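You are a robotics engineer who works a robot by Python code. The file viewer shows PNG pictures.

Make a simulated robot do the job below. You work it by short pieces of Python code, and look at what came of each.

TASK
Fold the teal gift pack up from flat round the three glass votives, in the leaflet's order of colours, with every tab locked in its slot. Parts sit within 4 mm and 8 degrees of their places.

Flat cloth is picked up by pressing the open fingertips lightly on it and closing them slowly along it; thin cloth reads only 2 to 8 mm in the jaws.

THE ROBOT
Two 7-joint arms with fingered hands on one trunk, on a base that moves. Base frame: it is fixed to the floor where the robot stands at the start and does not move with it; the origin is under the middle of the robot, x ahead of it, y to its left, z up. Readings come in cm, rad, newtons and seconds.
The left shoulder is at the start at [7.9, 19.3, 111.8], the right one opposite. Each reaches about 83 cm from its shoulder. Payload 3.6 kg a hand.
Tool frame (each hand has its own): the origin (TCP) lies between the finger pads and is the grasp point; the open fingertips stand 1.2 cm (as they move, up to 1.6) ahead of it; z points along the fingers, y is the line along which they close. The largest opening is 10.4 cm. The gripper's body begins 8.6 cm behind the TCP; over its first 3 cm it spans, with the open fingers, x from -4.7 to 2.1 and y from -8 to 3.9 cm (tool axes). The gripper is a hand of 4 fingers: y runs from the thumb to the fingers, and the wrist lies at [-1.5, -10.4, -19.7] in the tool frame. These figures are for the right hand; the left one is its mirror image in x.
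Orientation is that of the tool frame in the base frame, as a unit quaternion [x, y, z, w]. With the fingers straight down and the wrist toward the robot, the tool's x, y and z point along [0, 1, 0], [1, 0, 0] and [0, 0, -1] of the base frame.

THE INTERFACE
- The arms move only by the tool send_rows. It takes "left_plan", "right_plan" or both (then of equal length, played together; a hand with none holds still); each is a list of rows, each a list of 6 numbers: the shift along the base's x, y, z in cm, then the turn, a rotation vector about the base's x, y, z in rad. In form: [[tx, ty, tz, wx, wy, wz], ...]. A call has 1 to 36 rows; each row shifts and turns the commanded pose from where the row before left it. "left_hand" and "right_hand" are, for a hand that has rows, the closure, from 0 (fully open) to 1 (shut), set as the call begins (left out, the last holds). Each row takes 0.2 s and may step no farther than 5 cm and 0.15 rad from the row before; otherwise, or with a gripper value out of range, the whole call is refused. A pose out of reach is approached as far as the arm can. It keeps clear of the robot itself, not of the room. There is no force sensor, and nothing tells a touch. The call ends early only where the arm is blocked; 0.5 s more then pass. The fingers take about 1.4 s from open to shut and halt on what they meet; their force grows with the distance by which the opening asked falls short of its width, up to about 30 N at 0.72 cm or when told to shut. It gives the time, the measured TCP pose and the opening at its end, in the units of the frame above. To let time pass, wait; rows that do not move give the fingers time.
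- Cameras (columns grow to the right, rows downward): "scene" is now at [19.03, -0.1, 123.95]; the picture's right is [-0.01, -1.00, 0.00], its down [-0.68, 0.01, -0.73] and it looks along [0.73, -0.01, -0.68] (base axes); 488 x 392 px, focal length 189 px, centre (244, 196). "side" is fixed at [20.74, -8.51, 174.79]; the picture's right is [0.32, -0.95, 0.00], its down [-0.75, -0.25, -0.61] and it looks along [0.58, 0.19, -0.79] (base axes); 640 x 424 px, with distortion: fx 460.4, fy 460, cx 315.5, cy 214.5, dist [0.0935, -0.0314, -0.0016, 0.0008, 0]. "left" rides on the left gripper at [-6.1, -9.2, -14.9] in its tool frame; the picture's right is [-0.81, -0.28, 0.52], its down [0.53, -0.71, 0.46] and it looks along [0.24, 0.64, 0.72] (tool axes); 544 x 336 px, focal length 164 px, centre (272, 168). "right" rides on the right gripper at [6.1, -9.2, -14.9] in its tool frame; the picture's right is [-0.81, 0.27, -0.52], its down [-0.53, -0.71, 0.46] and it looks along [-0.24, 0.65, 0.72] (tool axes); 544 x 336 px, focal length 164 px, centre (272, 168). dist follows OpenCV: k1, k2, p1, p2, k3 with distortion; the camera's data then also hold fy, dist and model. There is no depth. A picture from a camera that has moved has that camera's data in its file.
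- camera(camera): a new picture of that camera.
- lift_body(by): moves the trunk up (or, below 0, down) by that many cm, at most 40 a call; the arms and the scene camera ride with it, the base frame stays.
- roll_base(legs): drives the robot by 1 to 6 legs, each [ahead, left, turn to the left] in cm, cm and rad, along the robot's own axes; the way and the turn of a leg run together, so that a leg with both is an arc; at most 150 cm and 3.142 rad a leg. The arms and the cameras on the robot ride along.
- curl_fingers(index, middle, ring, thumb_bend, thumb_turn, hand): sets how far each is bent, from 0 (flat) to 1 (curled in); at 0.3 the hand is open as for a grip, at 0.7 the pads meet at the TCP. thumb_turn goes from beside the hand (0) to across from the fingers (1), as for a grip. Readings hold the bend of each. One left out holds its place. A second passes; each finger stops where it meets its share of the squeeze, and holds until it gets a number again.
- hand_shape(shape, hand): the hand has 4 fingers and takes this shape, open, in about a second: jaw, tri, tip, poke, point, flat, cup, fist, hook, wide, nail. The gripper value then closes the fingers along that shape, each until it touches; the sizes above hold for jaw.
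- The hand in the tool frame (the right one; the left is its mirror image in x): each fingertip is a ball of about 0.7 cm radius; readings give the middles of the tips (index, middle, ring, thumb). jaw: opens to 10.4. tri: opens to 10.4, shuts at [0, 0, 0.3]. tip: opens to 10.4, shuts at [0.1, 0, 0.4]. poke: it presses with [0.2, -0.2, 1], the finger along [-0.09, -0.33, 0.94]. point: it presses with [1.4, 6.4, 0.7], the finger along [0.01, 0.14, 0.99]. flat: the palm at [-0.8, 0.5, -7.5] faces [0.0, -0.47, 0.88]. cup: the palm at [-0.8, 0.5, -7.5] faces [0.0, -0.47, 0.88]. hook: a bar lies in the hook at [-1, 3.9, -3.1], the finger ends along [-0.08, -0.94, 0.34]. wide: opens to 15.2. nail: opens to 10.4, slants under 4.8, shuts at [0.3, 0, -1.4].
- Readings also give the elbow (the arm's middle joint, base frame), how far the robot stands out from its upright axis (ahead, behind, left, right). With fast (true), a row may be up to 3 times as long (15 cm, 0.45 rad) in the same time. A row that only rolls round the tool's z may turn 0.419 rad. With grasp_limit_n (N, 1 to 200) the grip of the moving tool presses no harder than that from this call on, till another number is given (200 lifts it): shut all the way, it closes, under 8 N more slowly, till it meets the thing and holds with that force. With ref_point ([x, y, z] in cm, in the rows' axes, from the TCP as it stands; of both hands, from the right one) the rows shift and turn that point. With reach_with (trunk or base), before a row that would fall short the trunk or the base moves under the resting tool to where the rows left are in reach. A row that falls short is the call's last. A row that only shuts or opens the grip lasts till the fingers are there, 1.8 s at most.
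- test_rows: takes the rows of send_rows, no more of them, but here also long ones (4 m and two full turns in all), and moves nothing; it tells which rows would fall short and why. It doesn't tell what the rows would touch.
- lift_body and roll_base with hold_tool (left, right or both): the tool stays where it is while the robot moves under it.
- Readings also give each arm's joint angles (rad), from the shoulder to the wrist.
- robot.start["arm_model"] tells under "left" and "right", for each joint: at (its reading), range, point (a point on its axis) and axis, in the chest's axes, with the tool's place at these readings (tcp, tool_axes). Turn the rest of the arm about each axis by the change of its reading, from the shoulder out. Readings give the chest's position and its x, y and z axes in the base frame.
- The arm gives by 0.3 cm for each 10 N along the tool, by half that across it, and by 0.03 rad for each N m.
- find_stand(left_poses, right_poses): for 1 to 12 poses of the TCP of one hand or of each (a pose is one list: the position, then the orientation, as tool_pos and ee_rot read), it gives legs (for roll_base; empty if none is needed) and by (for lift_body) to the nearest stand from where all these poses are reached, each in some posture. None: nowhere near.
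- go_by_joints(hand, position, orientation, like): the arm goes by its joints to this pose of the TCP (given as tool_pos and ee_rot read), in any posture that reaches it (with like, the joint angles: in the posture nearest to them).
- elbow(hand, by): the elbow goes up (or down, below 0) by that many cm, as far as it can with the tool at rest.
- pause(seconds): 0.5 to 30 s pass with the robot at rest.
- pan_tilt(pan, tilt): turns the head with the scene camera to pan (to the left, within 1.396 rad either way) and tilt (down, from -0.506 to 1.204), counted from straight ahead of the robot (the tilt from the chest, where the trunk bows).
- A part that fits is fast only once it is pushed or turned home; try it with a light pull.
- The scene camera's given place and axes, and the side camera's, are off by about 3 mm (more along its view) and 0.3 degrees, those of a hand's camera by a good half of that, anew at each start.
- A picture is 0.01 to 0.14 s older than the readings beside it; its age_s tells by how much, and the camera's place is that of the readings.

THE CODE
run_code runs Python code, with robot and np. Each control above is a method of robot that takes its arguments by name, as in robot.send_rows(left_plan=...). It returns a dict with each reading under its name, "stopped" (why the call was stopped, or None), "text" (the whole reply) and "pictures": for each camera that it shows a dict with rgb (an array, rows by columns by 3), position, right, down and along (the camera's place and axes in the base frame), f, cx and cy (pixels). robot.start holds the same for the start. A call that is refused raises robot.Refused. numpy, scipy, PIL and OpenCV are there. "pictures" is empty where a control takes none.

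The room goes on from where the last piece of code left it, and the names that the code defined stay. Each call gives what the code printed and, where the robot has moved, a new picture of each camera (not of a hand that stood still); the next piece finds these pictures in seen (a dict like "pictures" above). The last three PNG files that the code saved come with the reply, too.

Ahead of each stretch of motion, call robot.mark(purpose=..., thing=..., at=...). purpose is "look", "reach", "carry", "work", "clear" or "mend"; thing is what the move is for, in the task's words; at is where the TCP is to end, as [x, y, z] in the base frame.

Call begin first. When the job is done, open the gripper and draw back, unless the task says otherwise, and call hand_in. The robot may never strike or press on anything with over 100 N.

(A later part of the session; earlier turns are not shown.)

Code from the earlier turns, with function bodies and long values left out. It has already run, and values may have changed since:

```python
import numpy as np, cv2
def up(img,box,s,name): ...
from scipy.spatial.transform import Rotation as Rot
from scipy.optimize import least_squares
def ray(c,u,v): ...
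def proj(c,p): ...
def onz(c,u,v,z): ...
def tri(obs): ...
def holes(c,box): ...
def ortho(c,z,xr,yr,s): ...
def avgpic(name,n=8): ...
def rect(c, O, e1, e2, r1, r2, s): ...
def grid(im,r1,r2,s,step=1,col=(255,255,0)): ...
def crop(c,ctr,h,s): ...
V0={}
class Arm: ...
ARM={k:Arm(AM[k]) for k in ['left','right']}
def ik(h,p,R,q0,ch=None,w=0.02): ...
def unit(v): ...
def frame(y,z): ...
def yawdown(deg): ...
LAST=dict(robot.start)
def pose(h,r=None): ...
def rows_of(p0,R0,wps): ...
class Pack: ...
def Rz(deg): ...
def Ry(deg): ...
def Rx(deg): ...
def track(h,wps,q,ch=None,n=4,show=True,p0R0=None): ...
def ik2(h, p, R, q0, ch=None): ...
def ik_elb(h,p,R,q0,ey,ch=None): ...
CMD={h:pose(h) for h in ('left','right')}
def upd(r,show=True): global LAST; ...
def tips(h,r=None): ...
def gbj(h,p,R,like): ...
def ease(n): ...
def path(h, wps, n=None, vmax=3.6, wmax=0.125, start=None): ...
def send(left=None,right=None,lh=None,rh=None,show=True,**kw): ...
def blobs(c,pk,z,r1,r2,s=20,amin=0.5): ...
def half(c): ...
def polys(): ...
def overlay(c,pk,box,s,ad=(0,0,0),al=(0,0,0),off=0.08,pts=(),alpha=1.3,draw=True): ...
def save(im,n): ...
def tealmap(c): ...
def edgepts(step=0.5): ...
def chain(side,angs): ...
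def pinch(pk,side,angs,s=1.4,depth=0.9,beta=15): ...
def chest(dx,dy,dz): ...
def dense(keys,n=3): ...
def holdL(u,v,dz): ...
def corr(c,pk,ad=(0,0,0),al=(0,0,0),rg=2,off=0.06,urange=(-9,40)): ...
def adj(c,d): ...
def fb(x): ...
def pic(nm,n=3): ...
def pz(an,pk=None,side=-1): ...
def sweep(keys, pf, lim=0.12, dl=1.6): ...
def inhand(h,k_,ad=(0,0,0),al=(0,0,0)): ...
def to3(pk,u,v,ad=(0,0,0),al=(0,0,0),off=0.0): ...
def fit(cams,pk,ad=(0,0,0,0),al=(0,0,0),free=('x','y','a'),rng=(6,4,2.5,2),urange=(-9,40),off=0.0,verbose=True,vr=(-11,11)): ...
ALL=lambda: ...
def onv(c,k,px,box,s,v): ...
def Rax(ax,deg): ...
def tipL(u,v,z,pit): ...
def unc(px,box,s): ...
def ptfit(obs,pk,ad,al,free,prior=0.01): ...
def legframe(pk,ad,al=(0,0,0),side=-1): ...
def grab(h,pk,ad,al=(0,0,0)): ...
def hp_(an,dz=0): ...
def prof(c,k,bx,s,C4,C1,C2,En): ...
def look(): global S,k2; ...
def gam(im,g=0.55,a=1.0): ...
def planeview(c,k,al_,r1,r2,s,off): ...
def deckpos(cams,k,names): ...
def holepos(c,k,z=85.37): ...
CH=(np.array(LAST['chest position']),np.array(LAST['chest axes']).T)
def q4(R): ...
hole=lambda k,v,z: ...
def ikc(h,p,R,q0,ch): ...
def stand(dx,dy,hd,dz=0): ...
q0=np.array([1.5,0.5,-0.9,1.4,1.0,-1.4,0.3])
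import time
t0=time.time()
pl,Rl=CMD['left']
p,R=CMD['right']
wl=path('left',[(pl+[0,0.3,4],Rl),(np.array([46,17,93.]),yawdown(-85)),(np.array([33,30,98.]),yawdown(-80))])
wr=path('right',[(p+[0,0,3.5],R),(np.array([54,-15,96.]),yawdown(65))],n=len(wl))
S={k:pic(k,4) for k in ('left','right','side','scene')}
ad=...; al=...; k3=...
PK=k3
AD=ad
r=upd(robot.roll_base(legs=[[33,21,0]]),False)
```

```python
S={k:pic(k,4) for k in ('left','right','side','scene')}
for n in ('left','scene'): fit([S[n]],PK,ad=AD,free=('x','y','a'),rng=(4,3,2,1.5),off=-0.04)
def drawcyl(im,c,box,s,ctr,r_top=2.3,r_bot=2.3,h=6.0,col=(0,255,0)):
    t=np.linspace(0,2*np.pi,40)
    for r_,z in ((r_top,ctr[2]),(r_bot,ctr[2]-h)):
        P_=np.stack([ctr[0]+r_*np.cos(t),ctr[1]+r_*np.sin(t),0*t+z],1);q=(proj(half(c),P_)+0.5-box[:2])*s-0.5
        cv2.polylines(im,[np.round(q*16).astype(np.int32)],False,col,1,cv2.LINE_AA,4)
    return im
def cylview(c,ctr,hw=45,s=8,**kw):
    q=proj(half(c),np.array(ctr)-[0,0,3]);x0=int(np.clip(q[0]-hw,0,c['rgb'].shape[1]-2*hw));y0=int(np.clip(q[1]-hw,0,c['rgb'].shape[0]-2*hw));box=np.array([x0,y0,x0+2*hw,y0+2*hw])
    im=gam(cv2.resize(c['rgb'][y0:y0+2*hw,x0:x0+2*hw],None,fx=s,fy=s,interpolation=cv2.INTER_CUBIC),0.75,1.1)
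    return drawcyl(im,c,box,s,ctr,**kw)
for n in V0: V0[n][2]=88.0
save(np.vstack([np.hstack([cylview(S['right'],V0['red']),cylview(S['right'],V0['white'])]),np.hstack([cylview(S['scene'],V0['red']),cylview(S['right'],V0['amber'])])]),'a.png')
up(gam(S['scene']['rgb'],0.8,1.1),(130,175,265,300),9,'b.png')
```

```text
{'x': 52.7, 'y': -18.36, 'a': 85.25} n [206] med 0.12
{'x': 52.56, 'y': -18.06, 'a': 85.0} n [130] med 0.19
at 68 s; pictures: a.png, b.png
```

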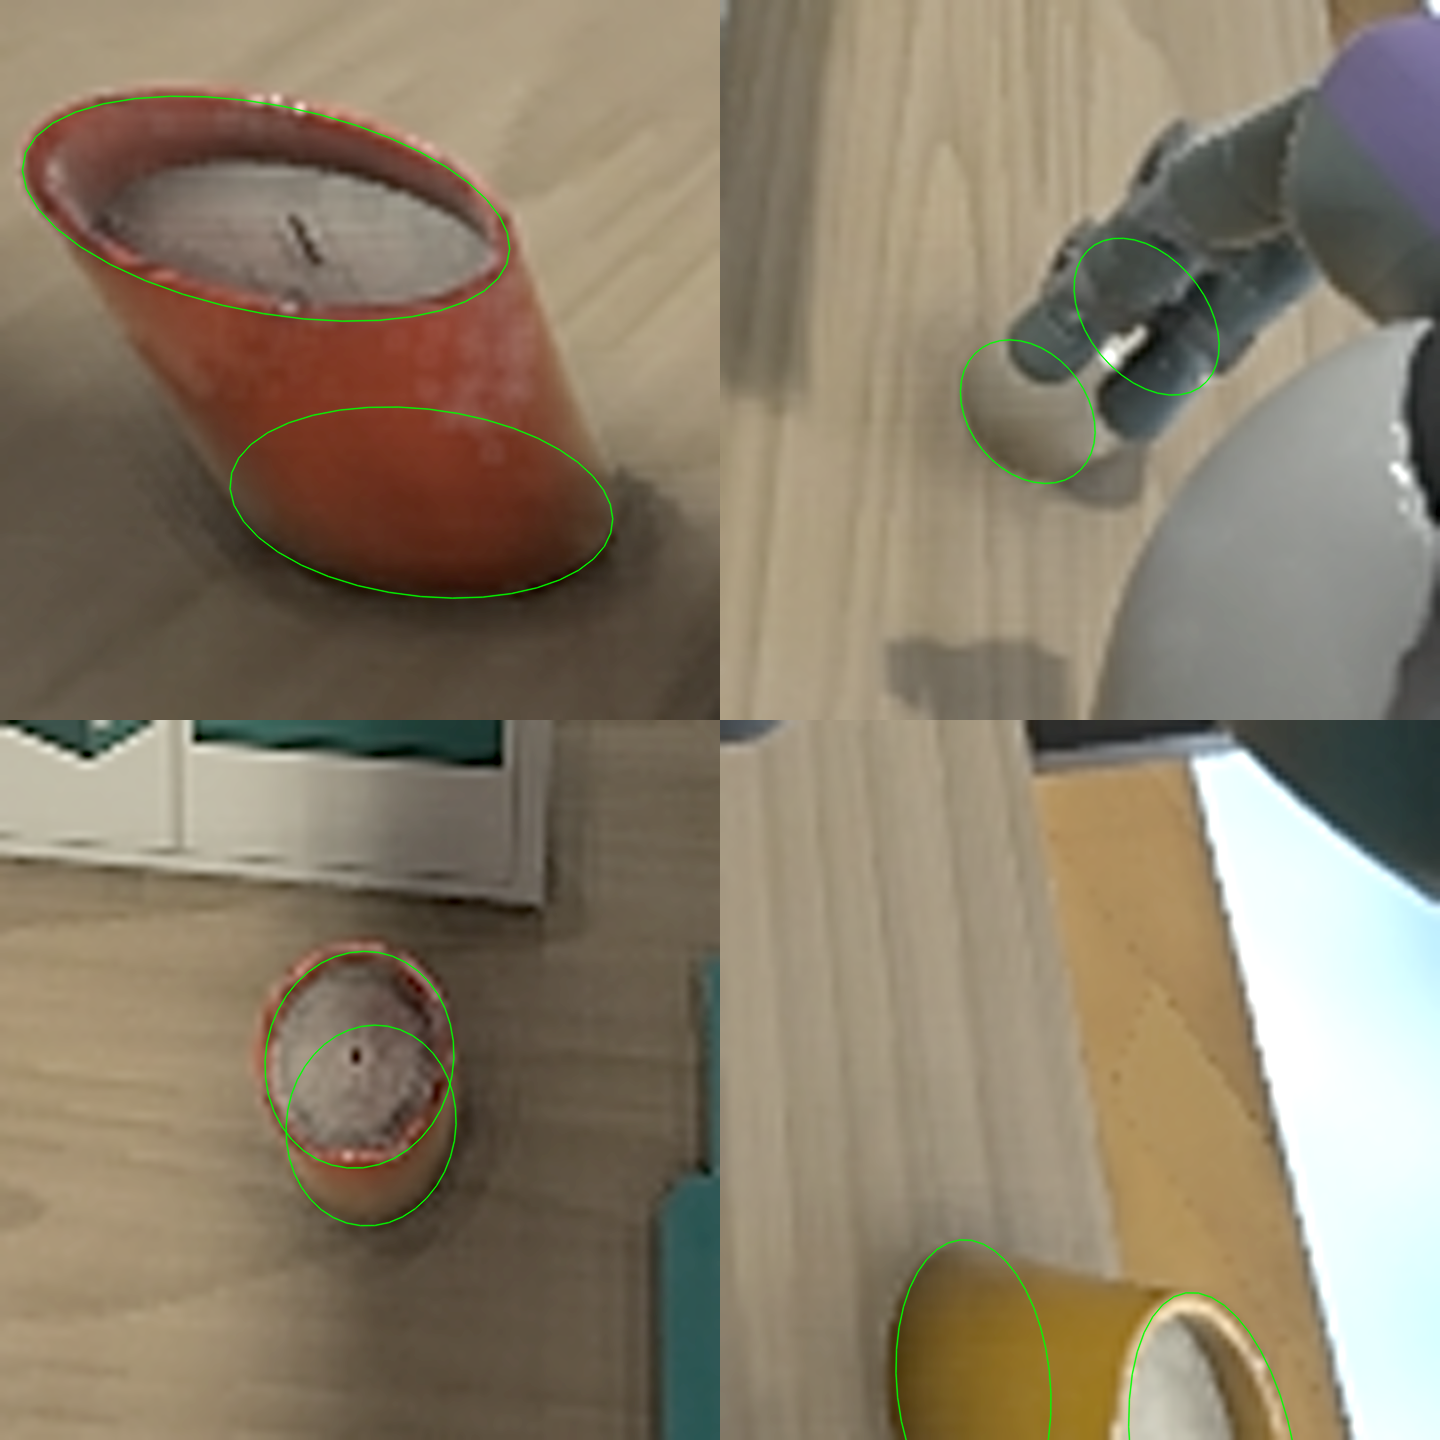

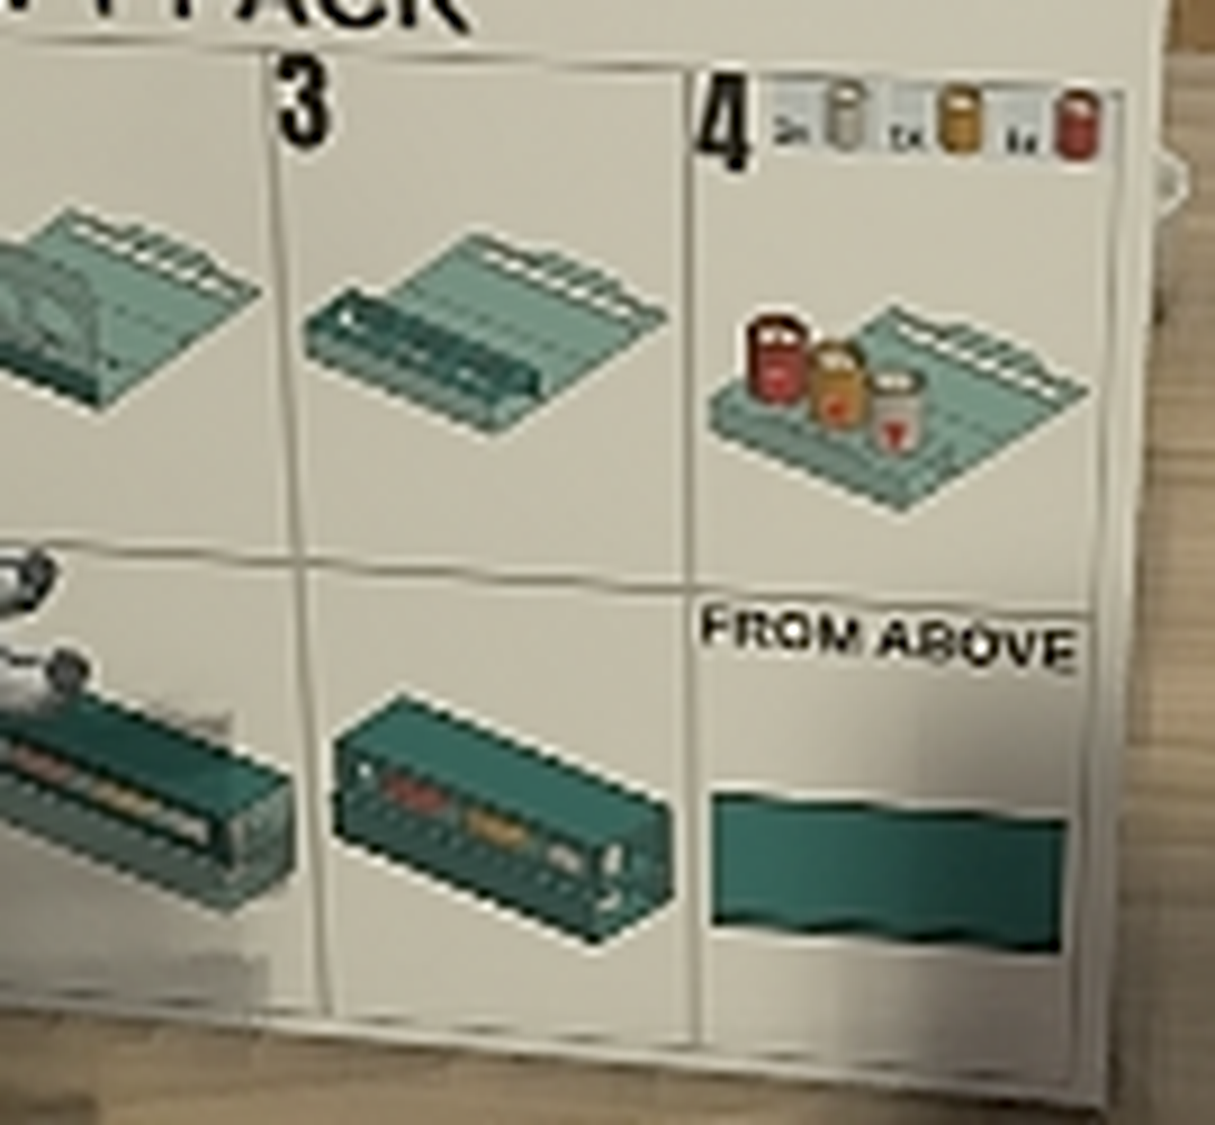

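```python
CH=(np.array(LAST['chest position']),np.array(LAST['chest axes']).T)
RW=yawdown(66)
gw=np.r_[V0['white'][:2]+[0,0.05],87.0]
w=path('right',[(gw+[-1.5,-1.8,6.0],RW),(gw+[0,0,3.5],RW),(gw,RW)],vmax=2.8)
RP=yawdown(92)
pw=hole(PK,-6,92)
nxt=[(gw+[0,0,6],RW),(np.array([90,6,95.]),yawdown(70)),(np.array([72,-6,95.]),yawdown(85)),(pw,RP),(pw-[0,0,5],RP)]
print(robot.test_rows(right_plan=rows_of(*CMD['right'],w+nxt))['text'])
robot.mark(purpose='reach',thing='white votive',at=gw.tolist())
r=send(right=w)
S['right']=pic('right');S['side']=pic('side')
save(np.hstack([cylview(S['right'],V0['white']),cylview(S['side'],V0['white'])]),'a.png')
```

```text
every row is in reach
right fingertips at the last pose, as now bent (base frame): [[58.4, -2.6, 86.6], [60.2, -2.6, 86.6], [62.0, -7.8, 92.5], [59.6, -11.9, 86.7]]
left [65.89 51.1  98.1 ] err [ 0.27  0.2  -0.15] [-0.     0.002  0.   ] w 9.6 q [0.864, 1.859, -0.559, 2.159, 2.344, -0.991, -1.239]
right [96.38 17.35 87.04] err [ 0.09 -0.03  0.04] [ 0.     0.002 -0.004] w 7.87 q [1.424, 0.155, -0.518, 1.028, 0.974, -1.372, -0.77]
at 71 s; pictures: scene, right, side, a.png
```

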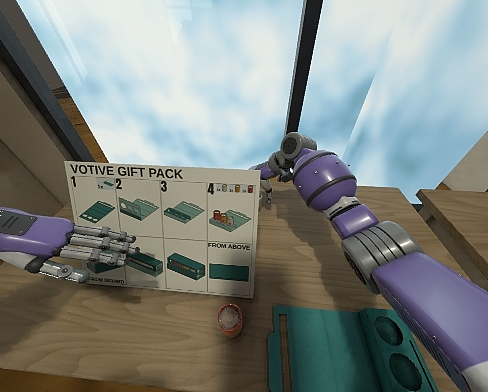

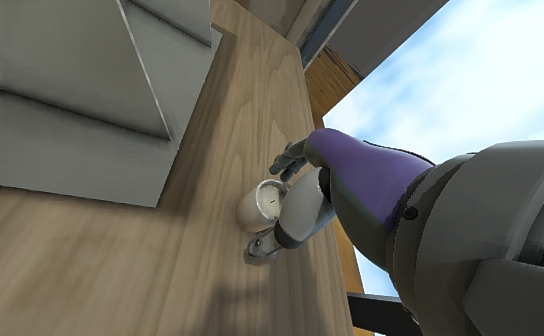

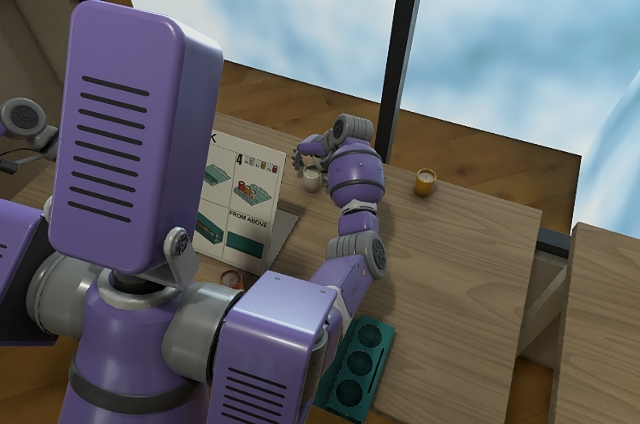

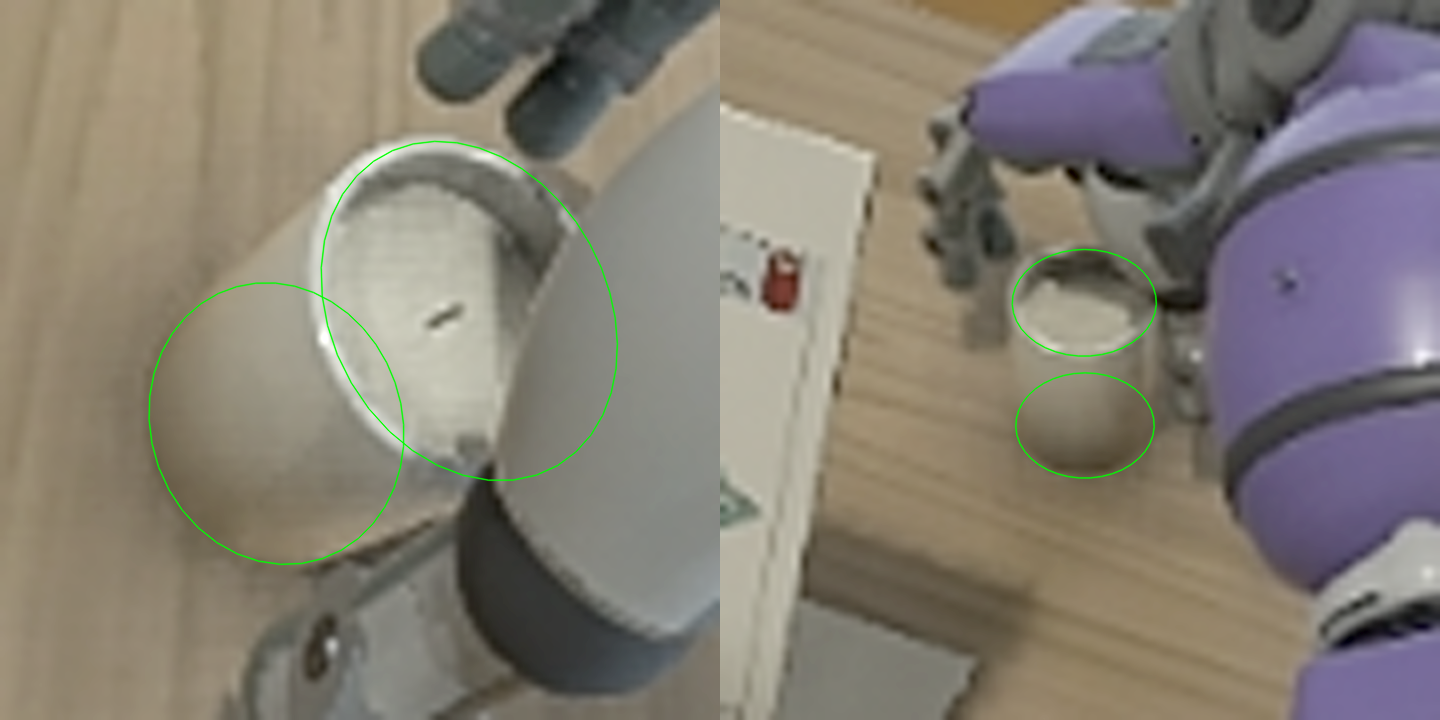

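```python
r=send(right=[CMD['right']],rh=1.0,grasp_limit_n=15)
print(LAST['right_fingertips'])
S['right']=pic('right')
p,R=pose('right')
ft=np.array(LAST['right_fingertips'])[[0,1,3]]
def circ(ft):
    A_=2*(ft[1:,:2]-ft[0,:2]);b_=(ft[1:,:2]**2).sum(1)-(ft[0,:2]**2).sum();c_=np.linalg.solve(A_,b_);return c_,np.linalg.norm(ft[0,:2]-c_)
print(circ(ft))
save(cylview(S['right'],V0['white'],r_top=2.35,r_bot=2.35),'a.png')
w=path('right',[(gw+[0,0,4],RW),(np.array([91,8,94.]),yawdown(70)),(np.array([72,-5,94.]),yawdown(85)),(pw+[0,0,0.3],RP)])
track('right',w[::2],np.array(LAST['right_joint angles']));
```

```text
left [65.89 51.1  98.1 ] err [ 0.27  0.2  -0.15] [-0.     0.002  0.   ] w 9.6 q [0.864, 1.859, -0.559, 2.159, 2.344, -0.991, -1.239]
right [96.38 17.35 87.03] err [ 0.09 -0.03  0.03] [ 0.     0.002 -0.004] w 3.84 q [1.424, 0.155, -0.518, 1.028, 0.974, -1.372, -0.77]
[[0.94, 2.51, 0.47], [-1.01, 2.34, 0.42], [-2.44, -0.67, -6.05], [0.03, -2.97, 0.27]]
(array([ 0.192, -0.181]), np.float64(2.793332609139238))
   [96.3 17.4 88.8] [ 1.45  0.16 -0.52  1.05  0.98 -1.4  -0.75] 0.0 elbow [ 67.  -2. 102.]
   [95.4 15.6 92.5] [ 1.47  0.21 -0.49  1.14  1.02 -1.51 -0.72] 0.0 elbow [ 67.  -3. 103.]
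   [91.9  9.1 93.9] [ 1.38  0.37 -0.41  1.36  1.12 -1.63 -0.73] 0.0 elbow [ 64.  -8. 101.]
   [87.9  4.7 94. ] [ 1.28  0.49 -0.34  1.52  1.22 -1.7  -0.76] 0.0 elbow [ 62. -12. 100.]
   [83.   0.6 94. ] [ 1.14  0.62 -0.24  1.69  1.34 -1.77 -0.8 ] 0.0 elbow [ 58. -16.  99.]
   [77.5 -2.8 94. ] [ 0.98  0.73 -0.1   1.85  1.47 -1.81 -0.84] 0.0 elbow [ 53. -19.  99.]
   [71.9 -5.  94. ] [ 0.78  0.81  0.07  2.    1.59 -1.84 -0.88] 0.0 elbow [ 49. -21.  98.]
   [66.2 -6.4 93.5] [ 0.54  0.83  0.29  2.15  1.67 -1.88 -0.93] 0.0 elbow [ 44. -22.  97.]
   [60.6 -7.1 92.5] [ 0.31  0.77  0.5   2.28  1.71 -1.95 -0.99] 0.0 elbow [ 39. -21.  96.]
at 74 s; pictures: scene, right, side, a.png
```

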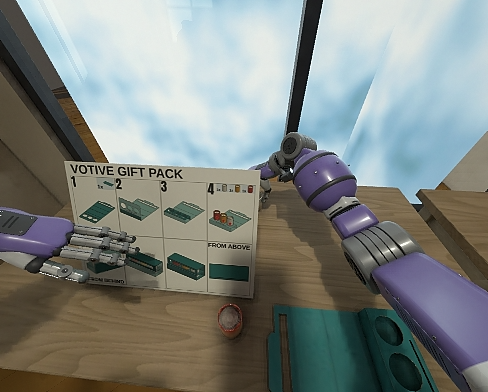

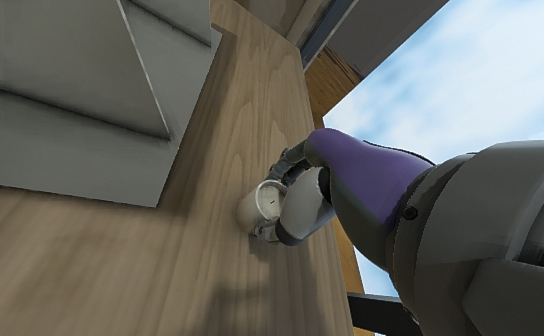

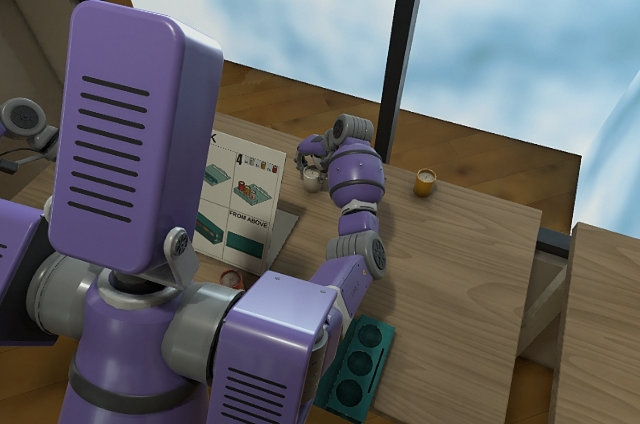

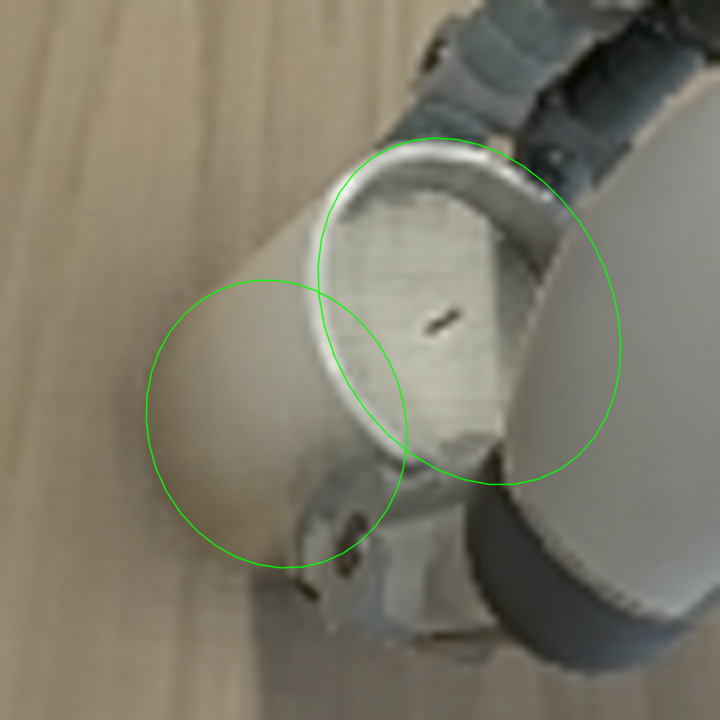

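```python
OFF=np.array([0.15,-0.15,0])
def holew(k,v): return to3(k,0,v,AD)
tgt=np.r_[holew(PK,-6)[:2],91.6]-RP@OFF
w=path('right',[(gw+[0,0,4],RW),(np.array([91,8,94.]),yawdown(70)),(np.array([72,-4.5,94.]),yawdown(85)),(tgt,RP)],vmax=3.3)
robot.mark(purpose='carry',thing='white votive',at=(tgt-[0,0,4.5]).tolist())
r=send(right=w);print(LAST['right_elbow'],LAST['right_fingertips'])
S={k:pic(k,4) for k in ('left','right','side','scene')}
kr,_,_=fit([S['right']],PK,ad=AD,free=('x','y','a'),rng=(4,3,2,1.5),off=-0.04)
p,R=pose('right');vc=p+R@OFF+[0,0,1.0]
box=np.array([140,130,330,290])
im=overlay(S['right'],kr,box,7,ad=AD,off=-0.08,alpha=1.6);save(drawcyl(im,S['right'],box,7,vc,2.33,2.33),'a.png')
print(vc,holew(kr,-6))
```

```text
left [65.9  51.11 98.09] err [ 0.28  0.21 -0.16] [-0.     0.002  0.   ] w 9.6 q [0.86, 1.855, -0.56, 2.157, 2.34, -0.99, -1.239]
right [59.44 -7.07 91.69] err [-0.07  0.11  0.09] [-0.002  0.002 -0.003] w 3.66 q [0.063, 0.941, 0.55, 2.309, 1.773, -1.714, -1.073]
[34.96, -24.0, 101.12] [[0.92, 2.39, 0.45], [-0.83, 2.26, 0.37], [-2.51, -0.53, -6.58], [0.03, -2.97, 0.27]]
{'x': 52.75, 'y': -17.65, 'a': 85.65} n [111] med 0.07
[59.295 -7.225 92.691] [59.582 -6.933 85.437]
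at 78 s; pictures: scene, right, side, a.png
```

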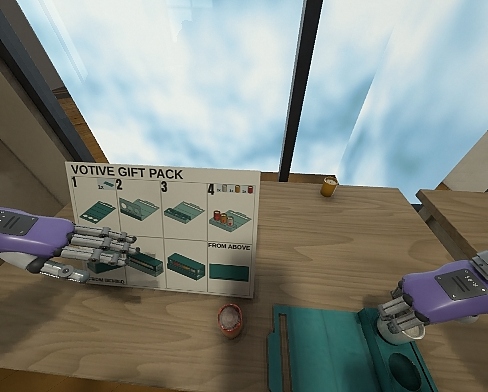

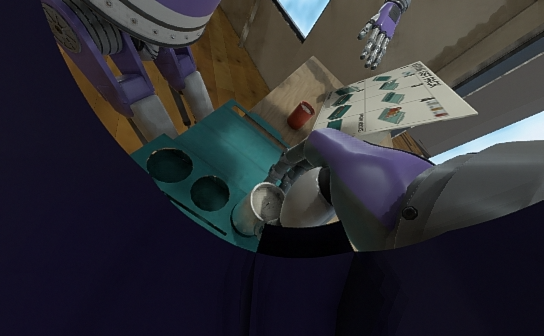

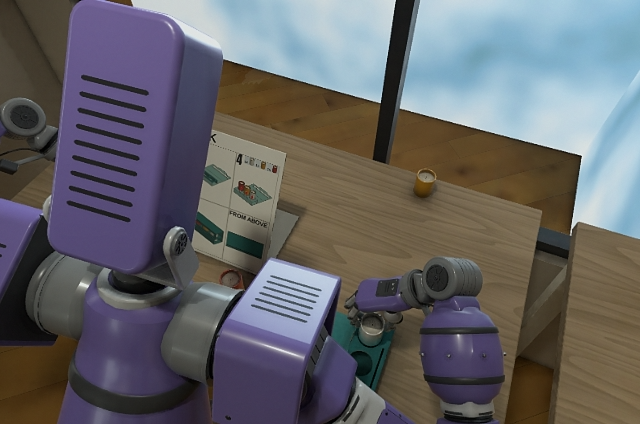

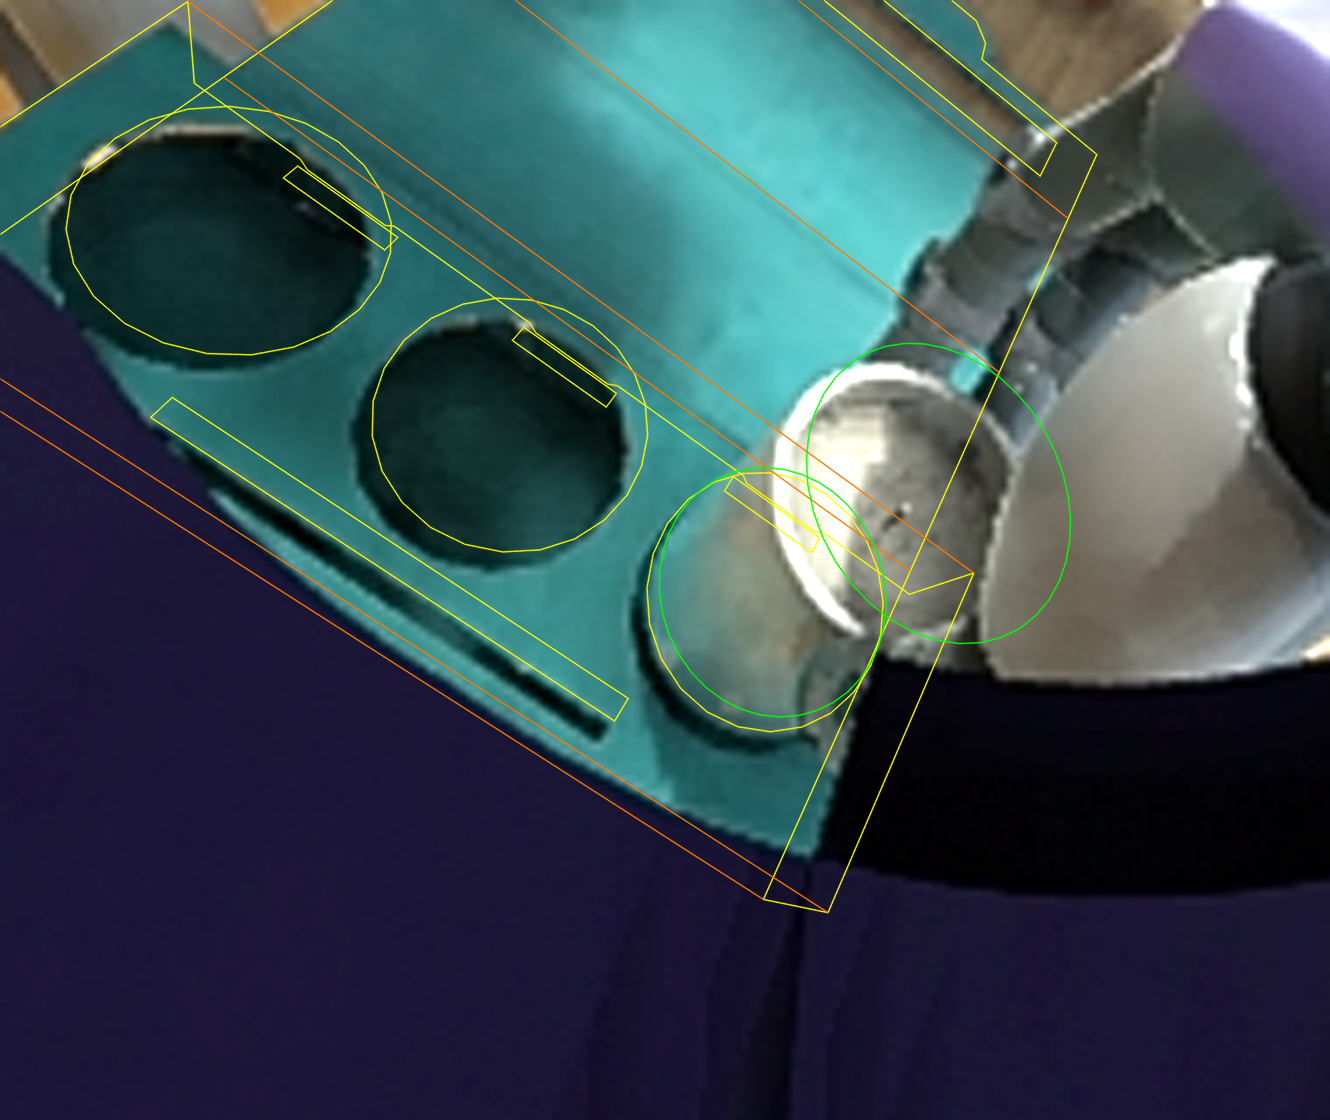

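```python
def holefit(c,k,vs=(6,0),z=85.37,rg=5):
    out=[]
    im=c['rgb'].astype(np.float32);g=im[...,1]+im[...,2]
    for v in vs:
        ctr=holew(k,v)[:2].copy()
        for rg_ in (0.7,0.4,0.25):
            t=np.linspace(0,2*np.pi,60,endpoint=False);rr=2.52+np.linspace(-rg_,rg_,25)
            P_=np.stack([ctr[0]+rr[None]*np.cos(t)[:,None],ctr[1]+rr[None]*np.sin(t)[:,None],np.full((60,25),z)],-1)
            q=proj(half(c),P_).astype(np.float32);pr=cv2.remap(g,q[...,0],q[...,1],cv2.INTER_LINEAR);rgb=cv2.remap(im,q[...,0],q[...,1],cv2.INTER_LINEAR)
            pts_=[]
            for i in range(60):
                o=rgb[i,-1]
                if (o[1]-o[0])/(o[1]+o[0]+8)<0.2 or pr[i,0]>0.75*pr[i,-1]: continue
                tl=(rgb[i,:,1]-rgb[i,:,0]);m=tl-(tl[0]+tl[-1])/2;cr=np.nonzero((m[:-1]<0)&(m[1:]>=0))[0]
                if len(cr)==0: continue
                j=cr[-1];r_=rr[j]+(rr[1]-rr[0])*(-m[j])/(m[j+1]-m[j]);pts_.append(ctr+r_*np.array([np.cos(t[i]),np.sin(t[i])]))
            pts_=np.array(pts_)
            if len(pts_)<8: break
            rs=least_squares(lambda x:np.r_[np.linalg.norm(pts_-x[:2],axis=1)-x[2],1.0*(x[2]-2.5)],np.r_[ctr,2.5],loss='soft_l1',f_scale=0.05);ctr=rs.x[:2]
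        print('hole',v,ctr.round(2),'r',rs.x[2].round(2),'n',len(pts_),'model',holew(k,v)[:2].round(2));out.append(ctr)
    return out
hs=holefit(S['right'],PK)
def rimfit(c,pxs,box,s,c0,r=2.33):
    rays=[ray(half(c),*unc(px,box,s)) for px in pxs]
    def f(x): return [np.linalg.norm((o+d*(x[2]-o[2])/d[2])[:2]-x[:2])-r for o,d in rays]
    rs=least_squares(f,c0);return rs.x,np.round(rs.fun,2)
rim=[(772,480),(785,410),(820,375),(870,362),(930,378),(985,420),(1010,465),(790,560),(820,605),(855,632)]
print(rimfit(S['right'],rim,box,7,vc), pose('right')[0])
save(np.hstack([cylview(S['scene'],vc,hw=40),cylview(S['side'],vc,hw=40)]),'a.png')
up(gam(S['left']['rgb'],0.8,1.1),(250,0,370,110),9,'b.png')
```

```text
hole 6 [47.49 -6.41] r 2.51 n 46 model [47.41 -6.34]
hole 0 [53.52 -6.9 ] r 2.5 n 60 model [53.39 -6.84]
(array([59.187, -7.092, 91.513]), array([-0.06,  0.03,  0.03,  0.  , -0.04,  0.02, -0.01, -0.02,  0.02,  0.02])) [59.44 -7.07 91.69]
at 78 s; pictures: a.png, b.png
```

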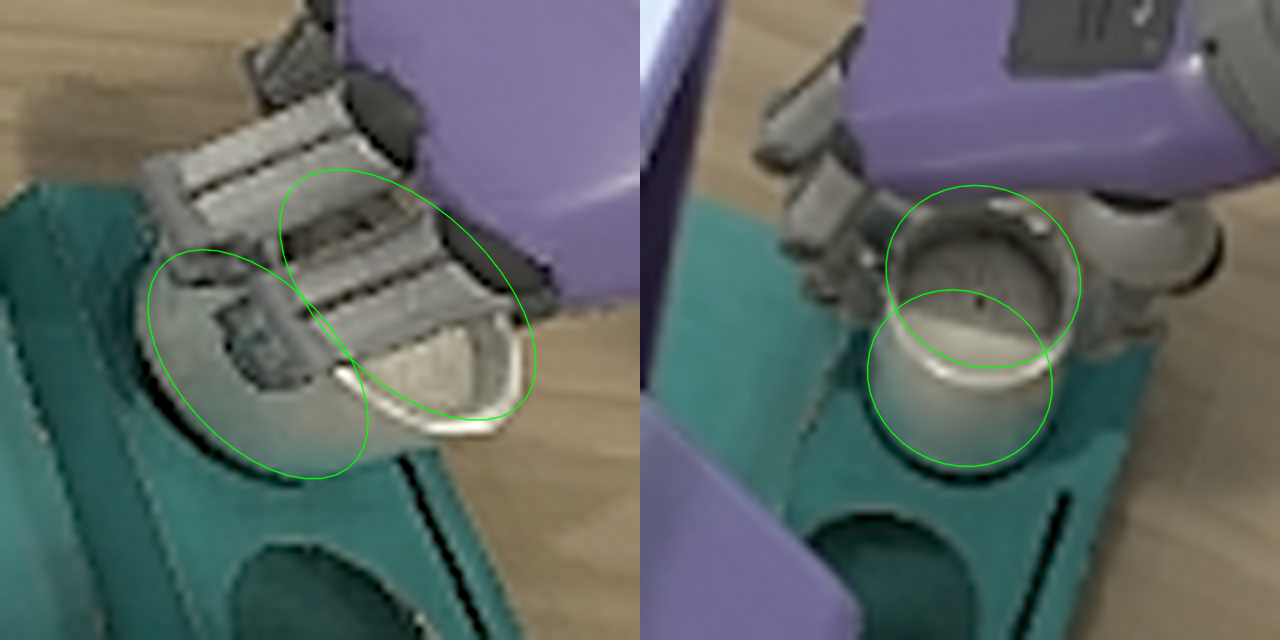

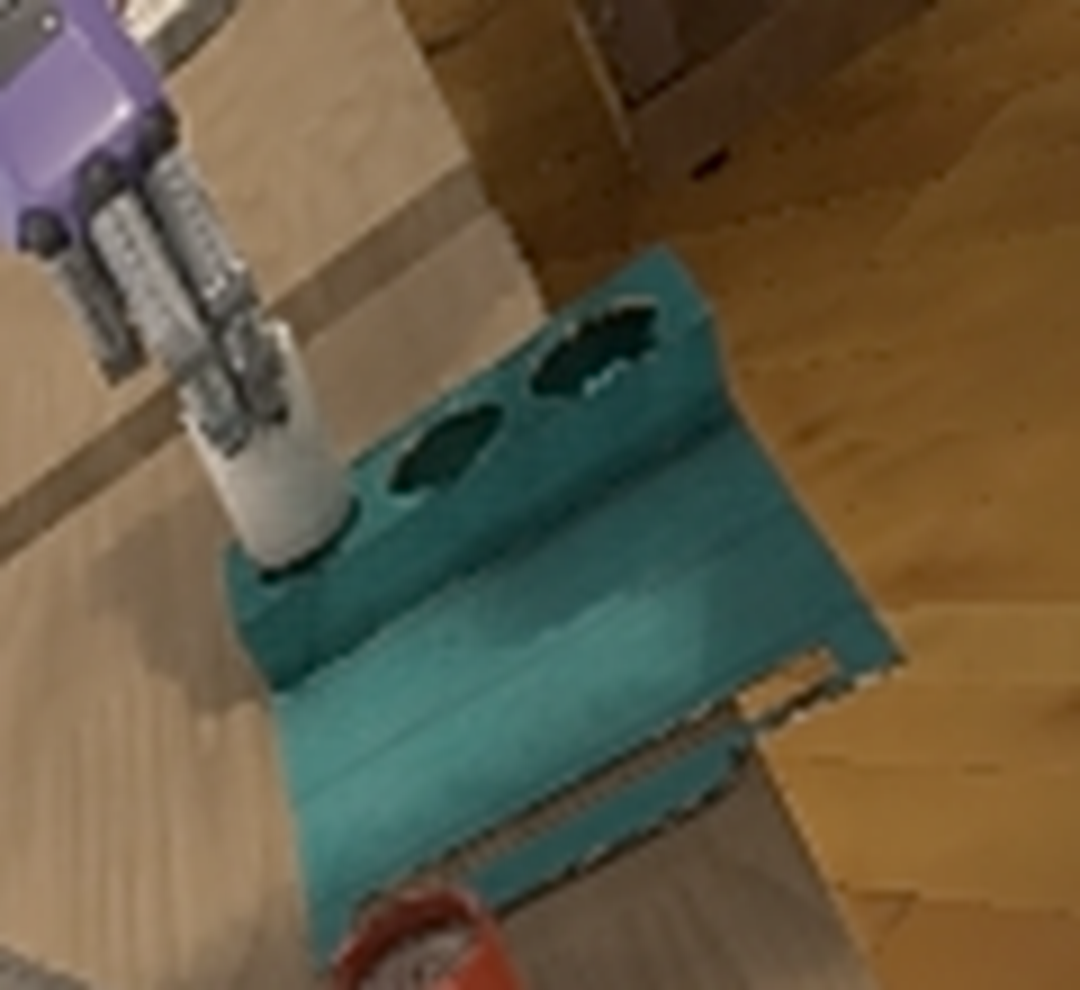

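```python
def cbox(c,ctr,hw):
    q=proj(half(c),np.array(ctr)-[0,0,3]);return (int(np.clip(q[0]-hw,0,c['rgb'].shape[1]-2*hw)),int(np.clip(q[1]-hw,0,c['rgb'].shape[0]-2*hw)))
def cylfit(obs,c0,r=2.33,h=6.05,rb=2.25):
    rays=[(ray(half(c),*unc(px,b_,s)),k,w_) for c,b_,s,k,pxs,w_ in obs for px in pxs]
    def f(x):
        ax=unit([x[3],x[4],1]);out=[]
        for (o,d),k,w_ in rays:
            c_=x[:3]-ax*(0 if k=='top' else h-0.1)
            if k=='side': n_=unit(np.cross(d,ax));out.append(w_*(abs((o-c_)@n_)-r));continue
            P_=o+d*((c_-o)@ax)/(d@ax);out.append(w_*(np.linalg.norm(P_-c_)-(r if k=='top' else rb))*(0.5+0.5*abs(d@ax)))
        return out
    rs=least_squares(f,np.r_[c0,0,0]);ax=unit([rs.x[3],rs.x[4],1])
    print('top',rs.x[:3].round(2),'tilt deg',np.degrees(rs.x[3:]).round(1),'bottom',(rs.x[:3]-h*ax).round(2),'rms',np.sqrt(np.mean(rs.fun**2)).round(3))
    return rs.x[:3],ax
bs,bd=cbox(S['scene'],vc,40),cbox(S['side'],vc,40)
sh=lambda L:[(x-640,y) for x,y in L]
obs_=[(S['right'],(140,130),7,'top',rim,1),(S['right'],(140,130),7,'bot',[(648,600),(660,670),(700,718),(750,738)],1),(S['right'],(140,130),7,'side',[(760,425),(680,510)],1),
(S['side'],bd,8,'top',sh([(893,335),(930,372),(985,388),(1040,372),(1068,330),(1074,290),(1050,228),(1010,202),(900,235)]),.6),(S['side'],bd,8,'bot',sh([(872,400),(910,452),(965,467),(1020,448),(1050,405)]),.6),
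(S['scene'],bs,8,'top',[(340,378),(400,425),(460,436),(505,420),(523,370),(512,318)],.6),(S['scene'],bs,8,'bot',[(137,320),(160,390),(220,450),(290,478)],.6),
(S['left'],(250,0),9,'side',[(186,425),(245,545),(292,335),(348,490)],.4),(S['left'],(250,0),9,'bot',[(280,568),(320,548)],.4)]
vt,vax=cylfit(obs_,vc)
cylfit(obs_[:3],vc)
print('hole',2*hs[1]-hs[0])
```

```text
top [59.19 -7.25 91.75] tilt deg [-2.3  1.7] bottom [59.43 -7.43 85.7 ] rms 0.083
top [59.1  -7.25 91.79] tilt deg [-2.5  2.5] bottom [59.36 -7.51 85.75] rms 0.052
hole [59.548 -7.377]
at 78 s; pictures: none, as the robot has not moved
```

```python
p,R=CMD['right'];q=p+[0.2,0.05,0]
r=send(right=[(q-[0,0,z],R) for z in (0.1,0.5,1.2,2.0,2.8,3.3,3.6)])
print(LAST['right_elbow'],LAST['right_fingertips'])
S={k:pic(k,2) for k in ('left','right','side','scene')}
vc=np.array([59.5,-7.35,88.17])
save(np.hstack([cylview(S[n],vc,hw=40,s=7) for n in ('right','scene','side')]),'a.png')
```

```text
left [65.89 51.1  98.1 ] err [ 0.27  0.2  -0.15] [-0.     0.002  0.   ] w 9.6 q [0.86, 1.855, -0.56, 2.157, 2.34, -0.99, -1.239]
right [59.71 -7.26 87.93] err [-0.   -0.13 -0.07] [-0.002  0.004 -0.003] w 3.66 q [0.04, 0.904, 0.466, 2.262, 1.676, -1.667, -1.159]
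[34.36, -23.26, 100.14] [[0.92, 2.39, 0.45], [-0.83, 2.26, 0.37], [-2.51, -0.53, -6.58], [0.03, -2.97, 0.27]]
at 80 s; pictures: scene, right, side, a.png
```

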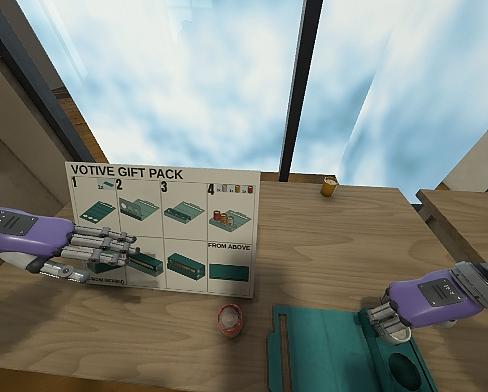

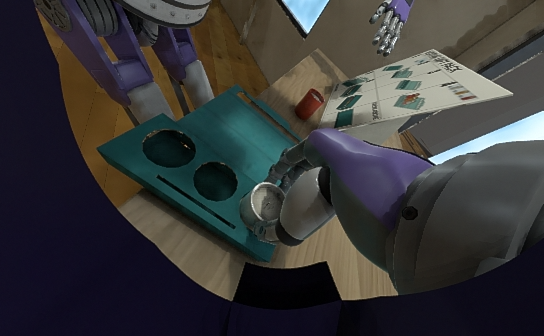

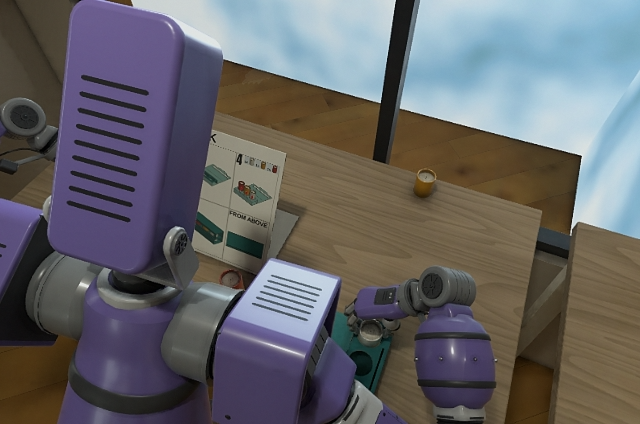

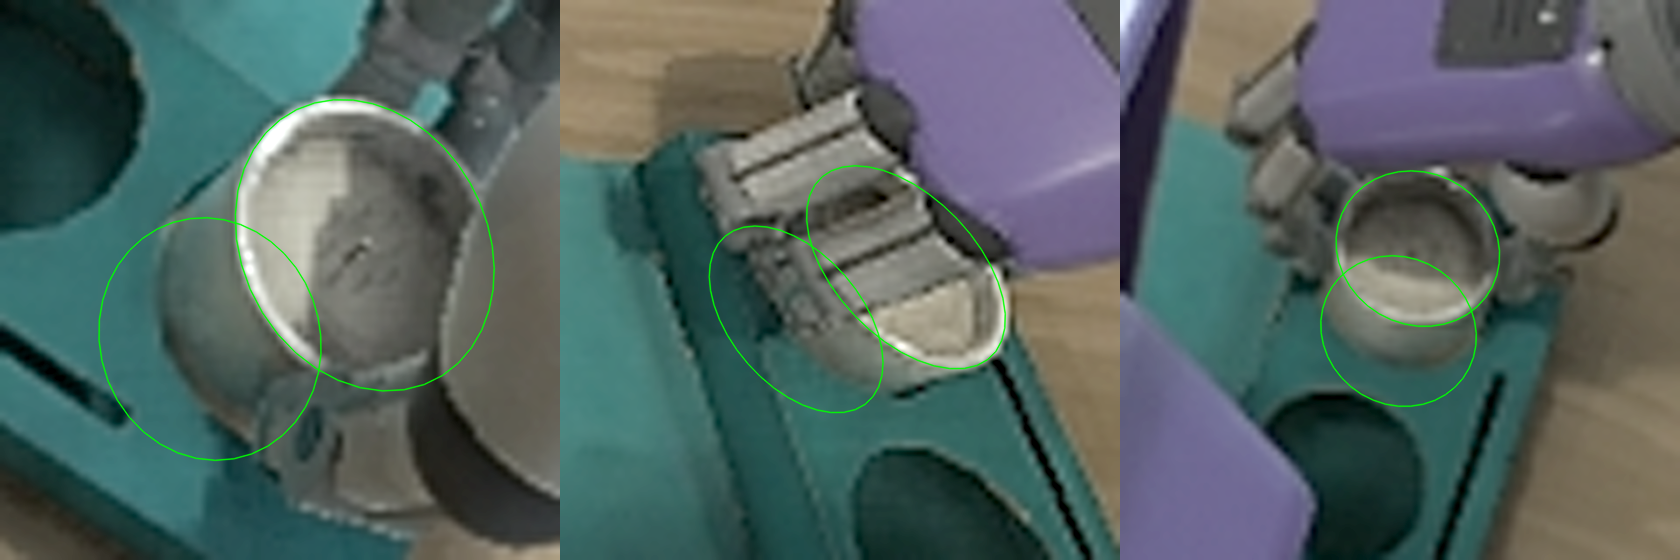

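```python
p,R=CMD['right']
RA=yawdown(-5);ga=np.r_[V0['amber'][:2]+[0.1,0],86.7]
w=[(p,R),(p,R)]+path('right',[(p+[0.3,0,3.5],R),(np.array([72,-9,95.]),yawdown(70)),(np.array([96,-10.5,94.]),yawdown(5)),(ga+[0,0,4.5],RA),(ga,RA)],vmax=3.6)
print(len(w),robot.test_rows(right_plan=rows_of(*CMD['right'],w))['text'])
robot.mark(purpose='reach',thing='amber votive',at=ga.tolist())
r=send(right=w,rh=0.27)
S={k:pic(k,2) for k in ('right','side','scene')}
save(np.hstack([cylview(S['right'],V0['amber'],hw=40,s=7),cylview(S['scene'],vc,hw=40,s=7),cylview(S['side'],vc,hw=40,s=7)]),'a.png')
```

```text
23 every row is in reach
right fingertips at the last pose, as now bent (base frame): [[106.8, -9.8, 86.3], [106.6, -11.6, 86.4], [103.6, -12.9, 93.3], [101.4, -10.2, 86.4]]
left [65.89 51.1  98.11] err [ 0.27  0.2  -0.14] [-0.     0.002  0.   ] w 9.6 q [0.86, 1.855, -0.56, 2.157, 2.34, -0.99, -1.239]
right [104.4  -10.55  86.63] err [ 0.1  -0.04 -0.07] [ 0.006  0.003 -0.005] w 7.64 q [1.471, 0.469, -0.527, 0.876, 0.599, -1.086, 0.169]
at 86 s; pictures: scene, right, side, a.png
```

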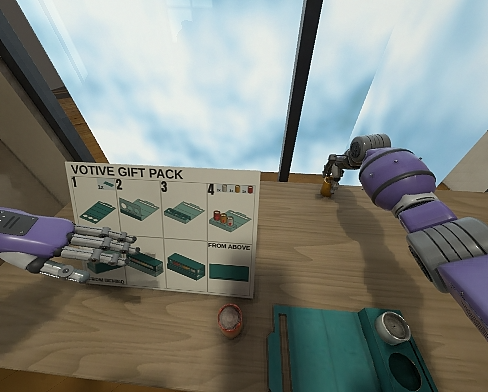

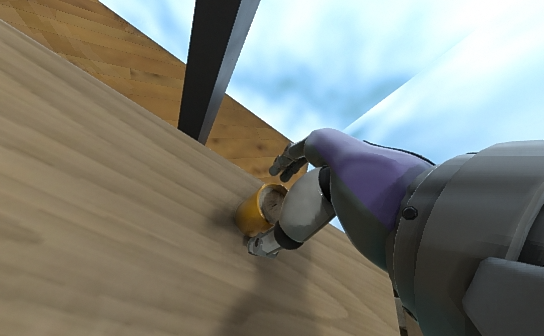

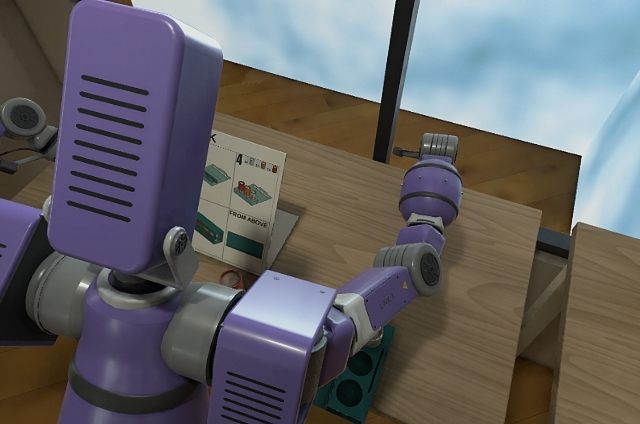

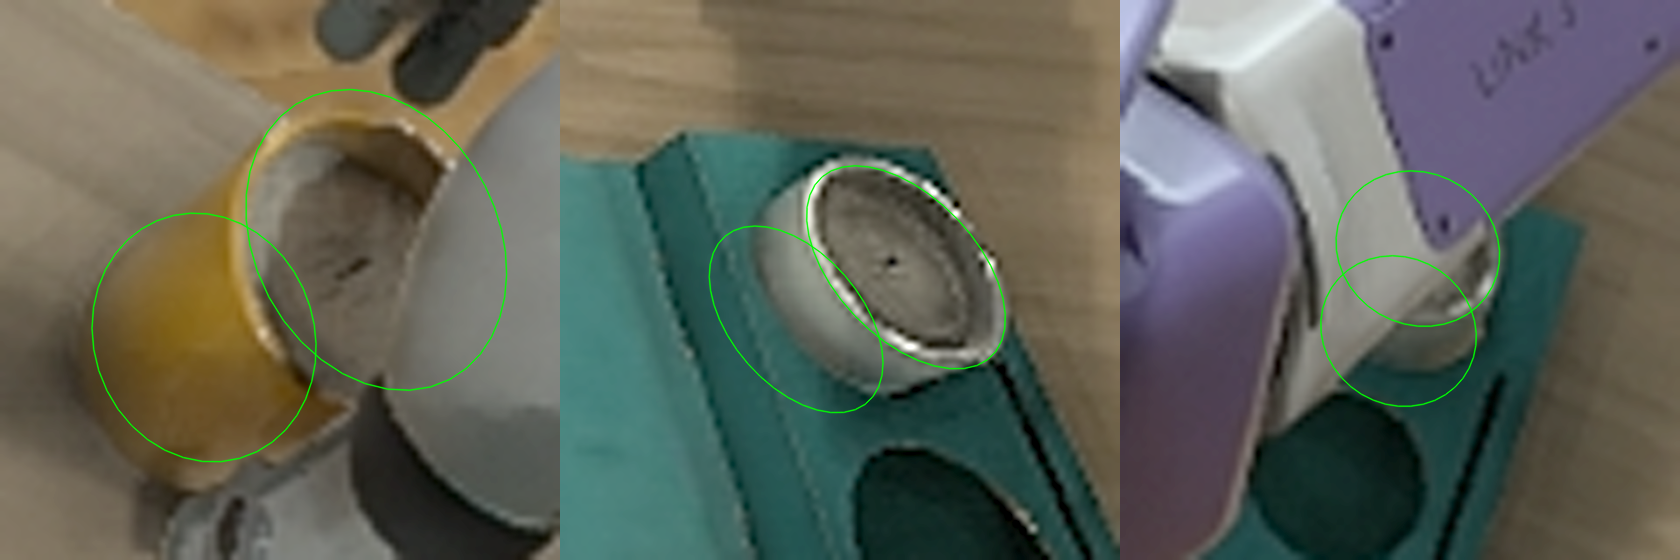

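```python
cr=pic('right',3)
save(up(cr['rgb'],2) if False else cv2.resize(cr['rgb'],None,fx=2.5,fy=2.5,interpolation=cv2.INTER_CUBIC),'r.png')
print(pose('right'),tips('right'))
```

```text
(array([104.4 , -10.55,  86.63]), array([[ 0.092,  0.996, -0.003],
       [ 0.996, -0.092,  0.006],
       [ 0.006, -0.003, -1.   ]])) [[108.929 -10.102  86.231]
 [108.788 -11.735  86.162]
 [103.477 -12.905  92.059]
 [ 99.862 -10.2    86.344]]
at 86 s; pictures: r.png
```

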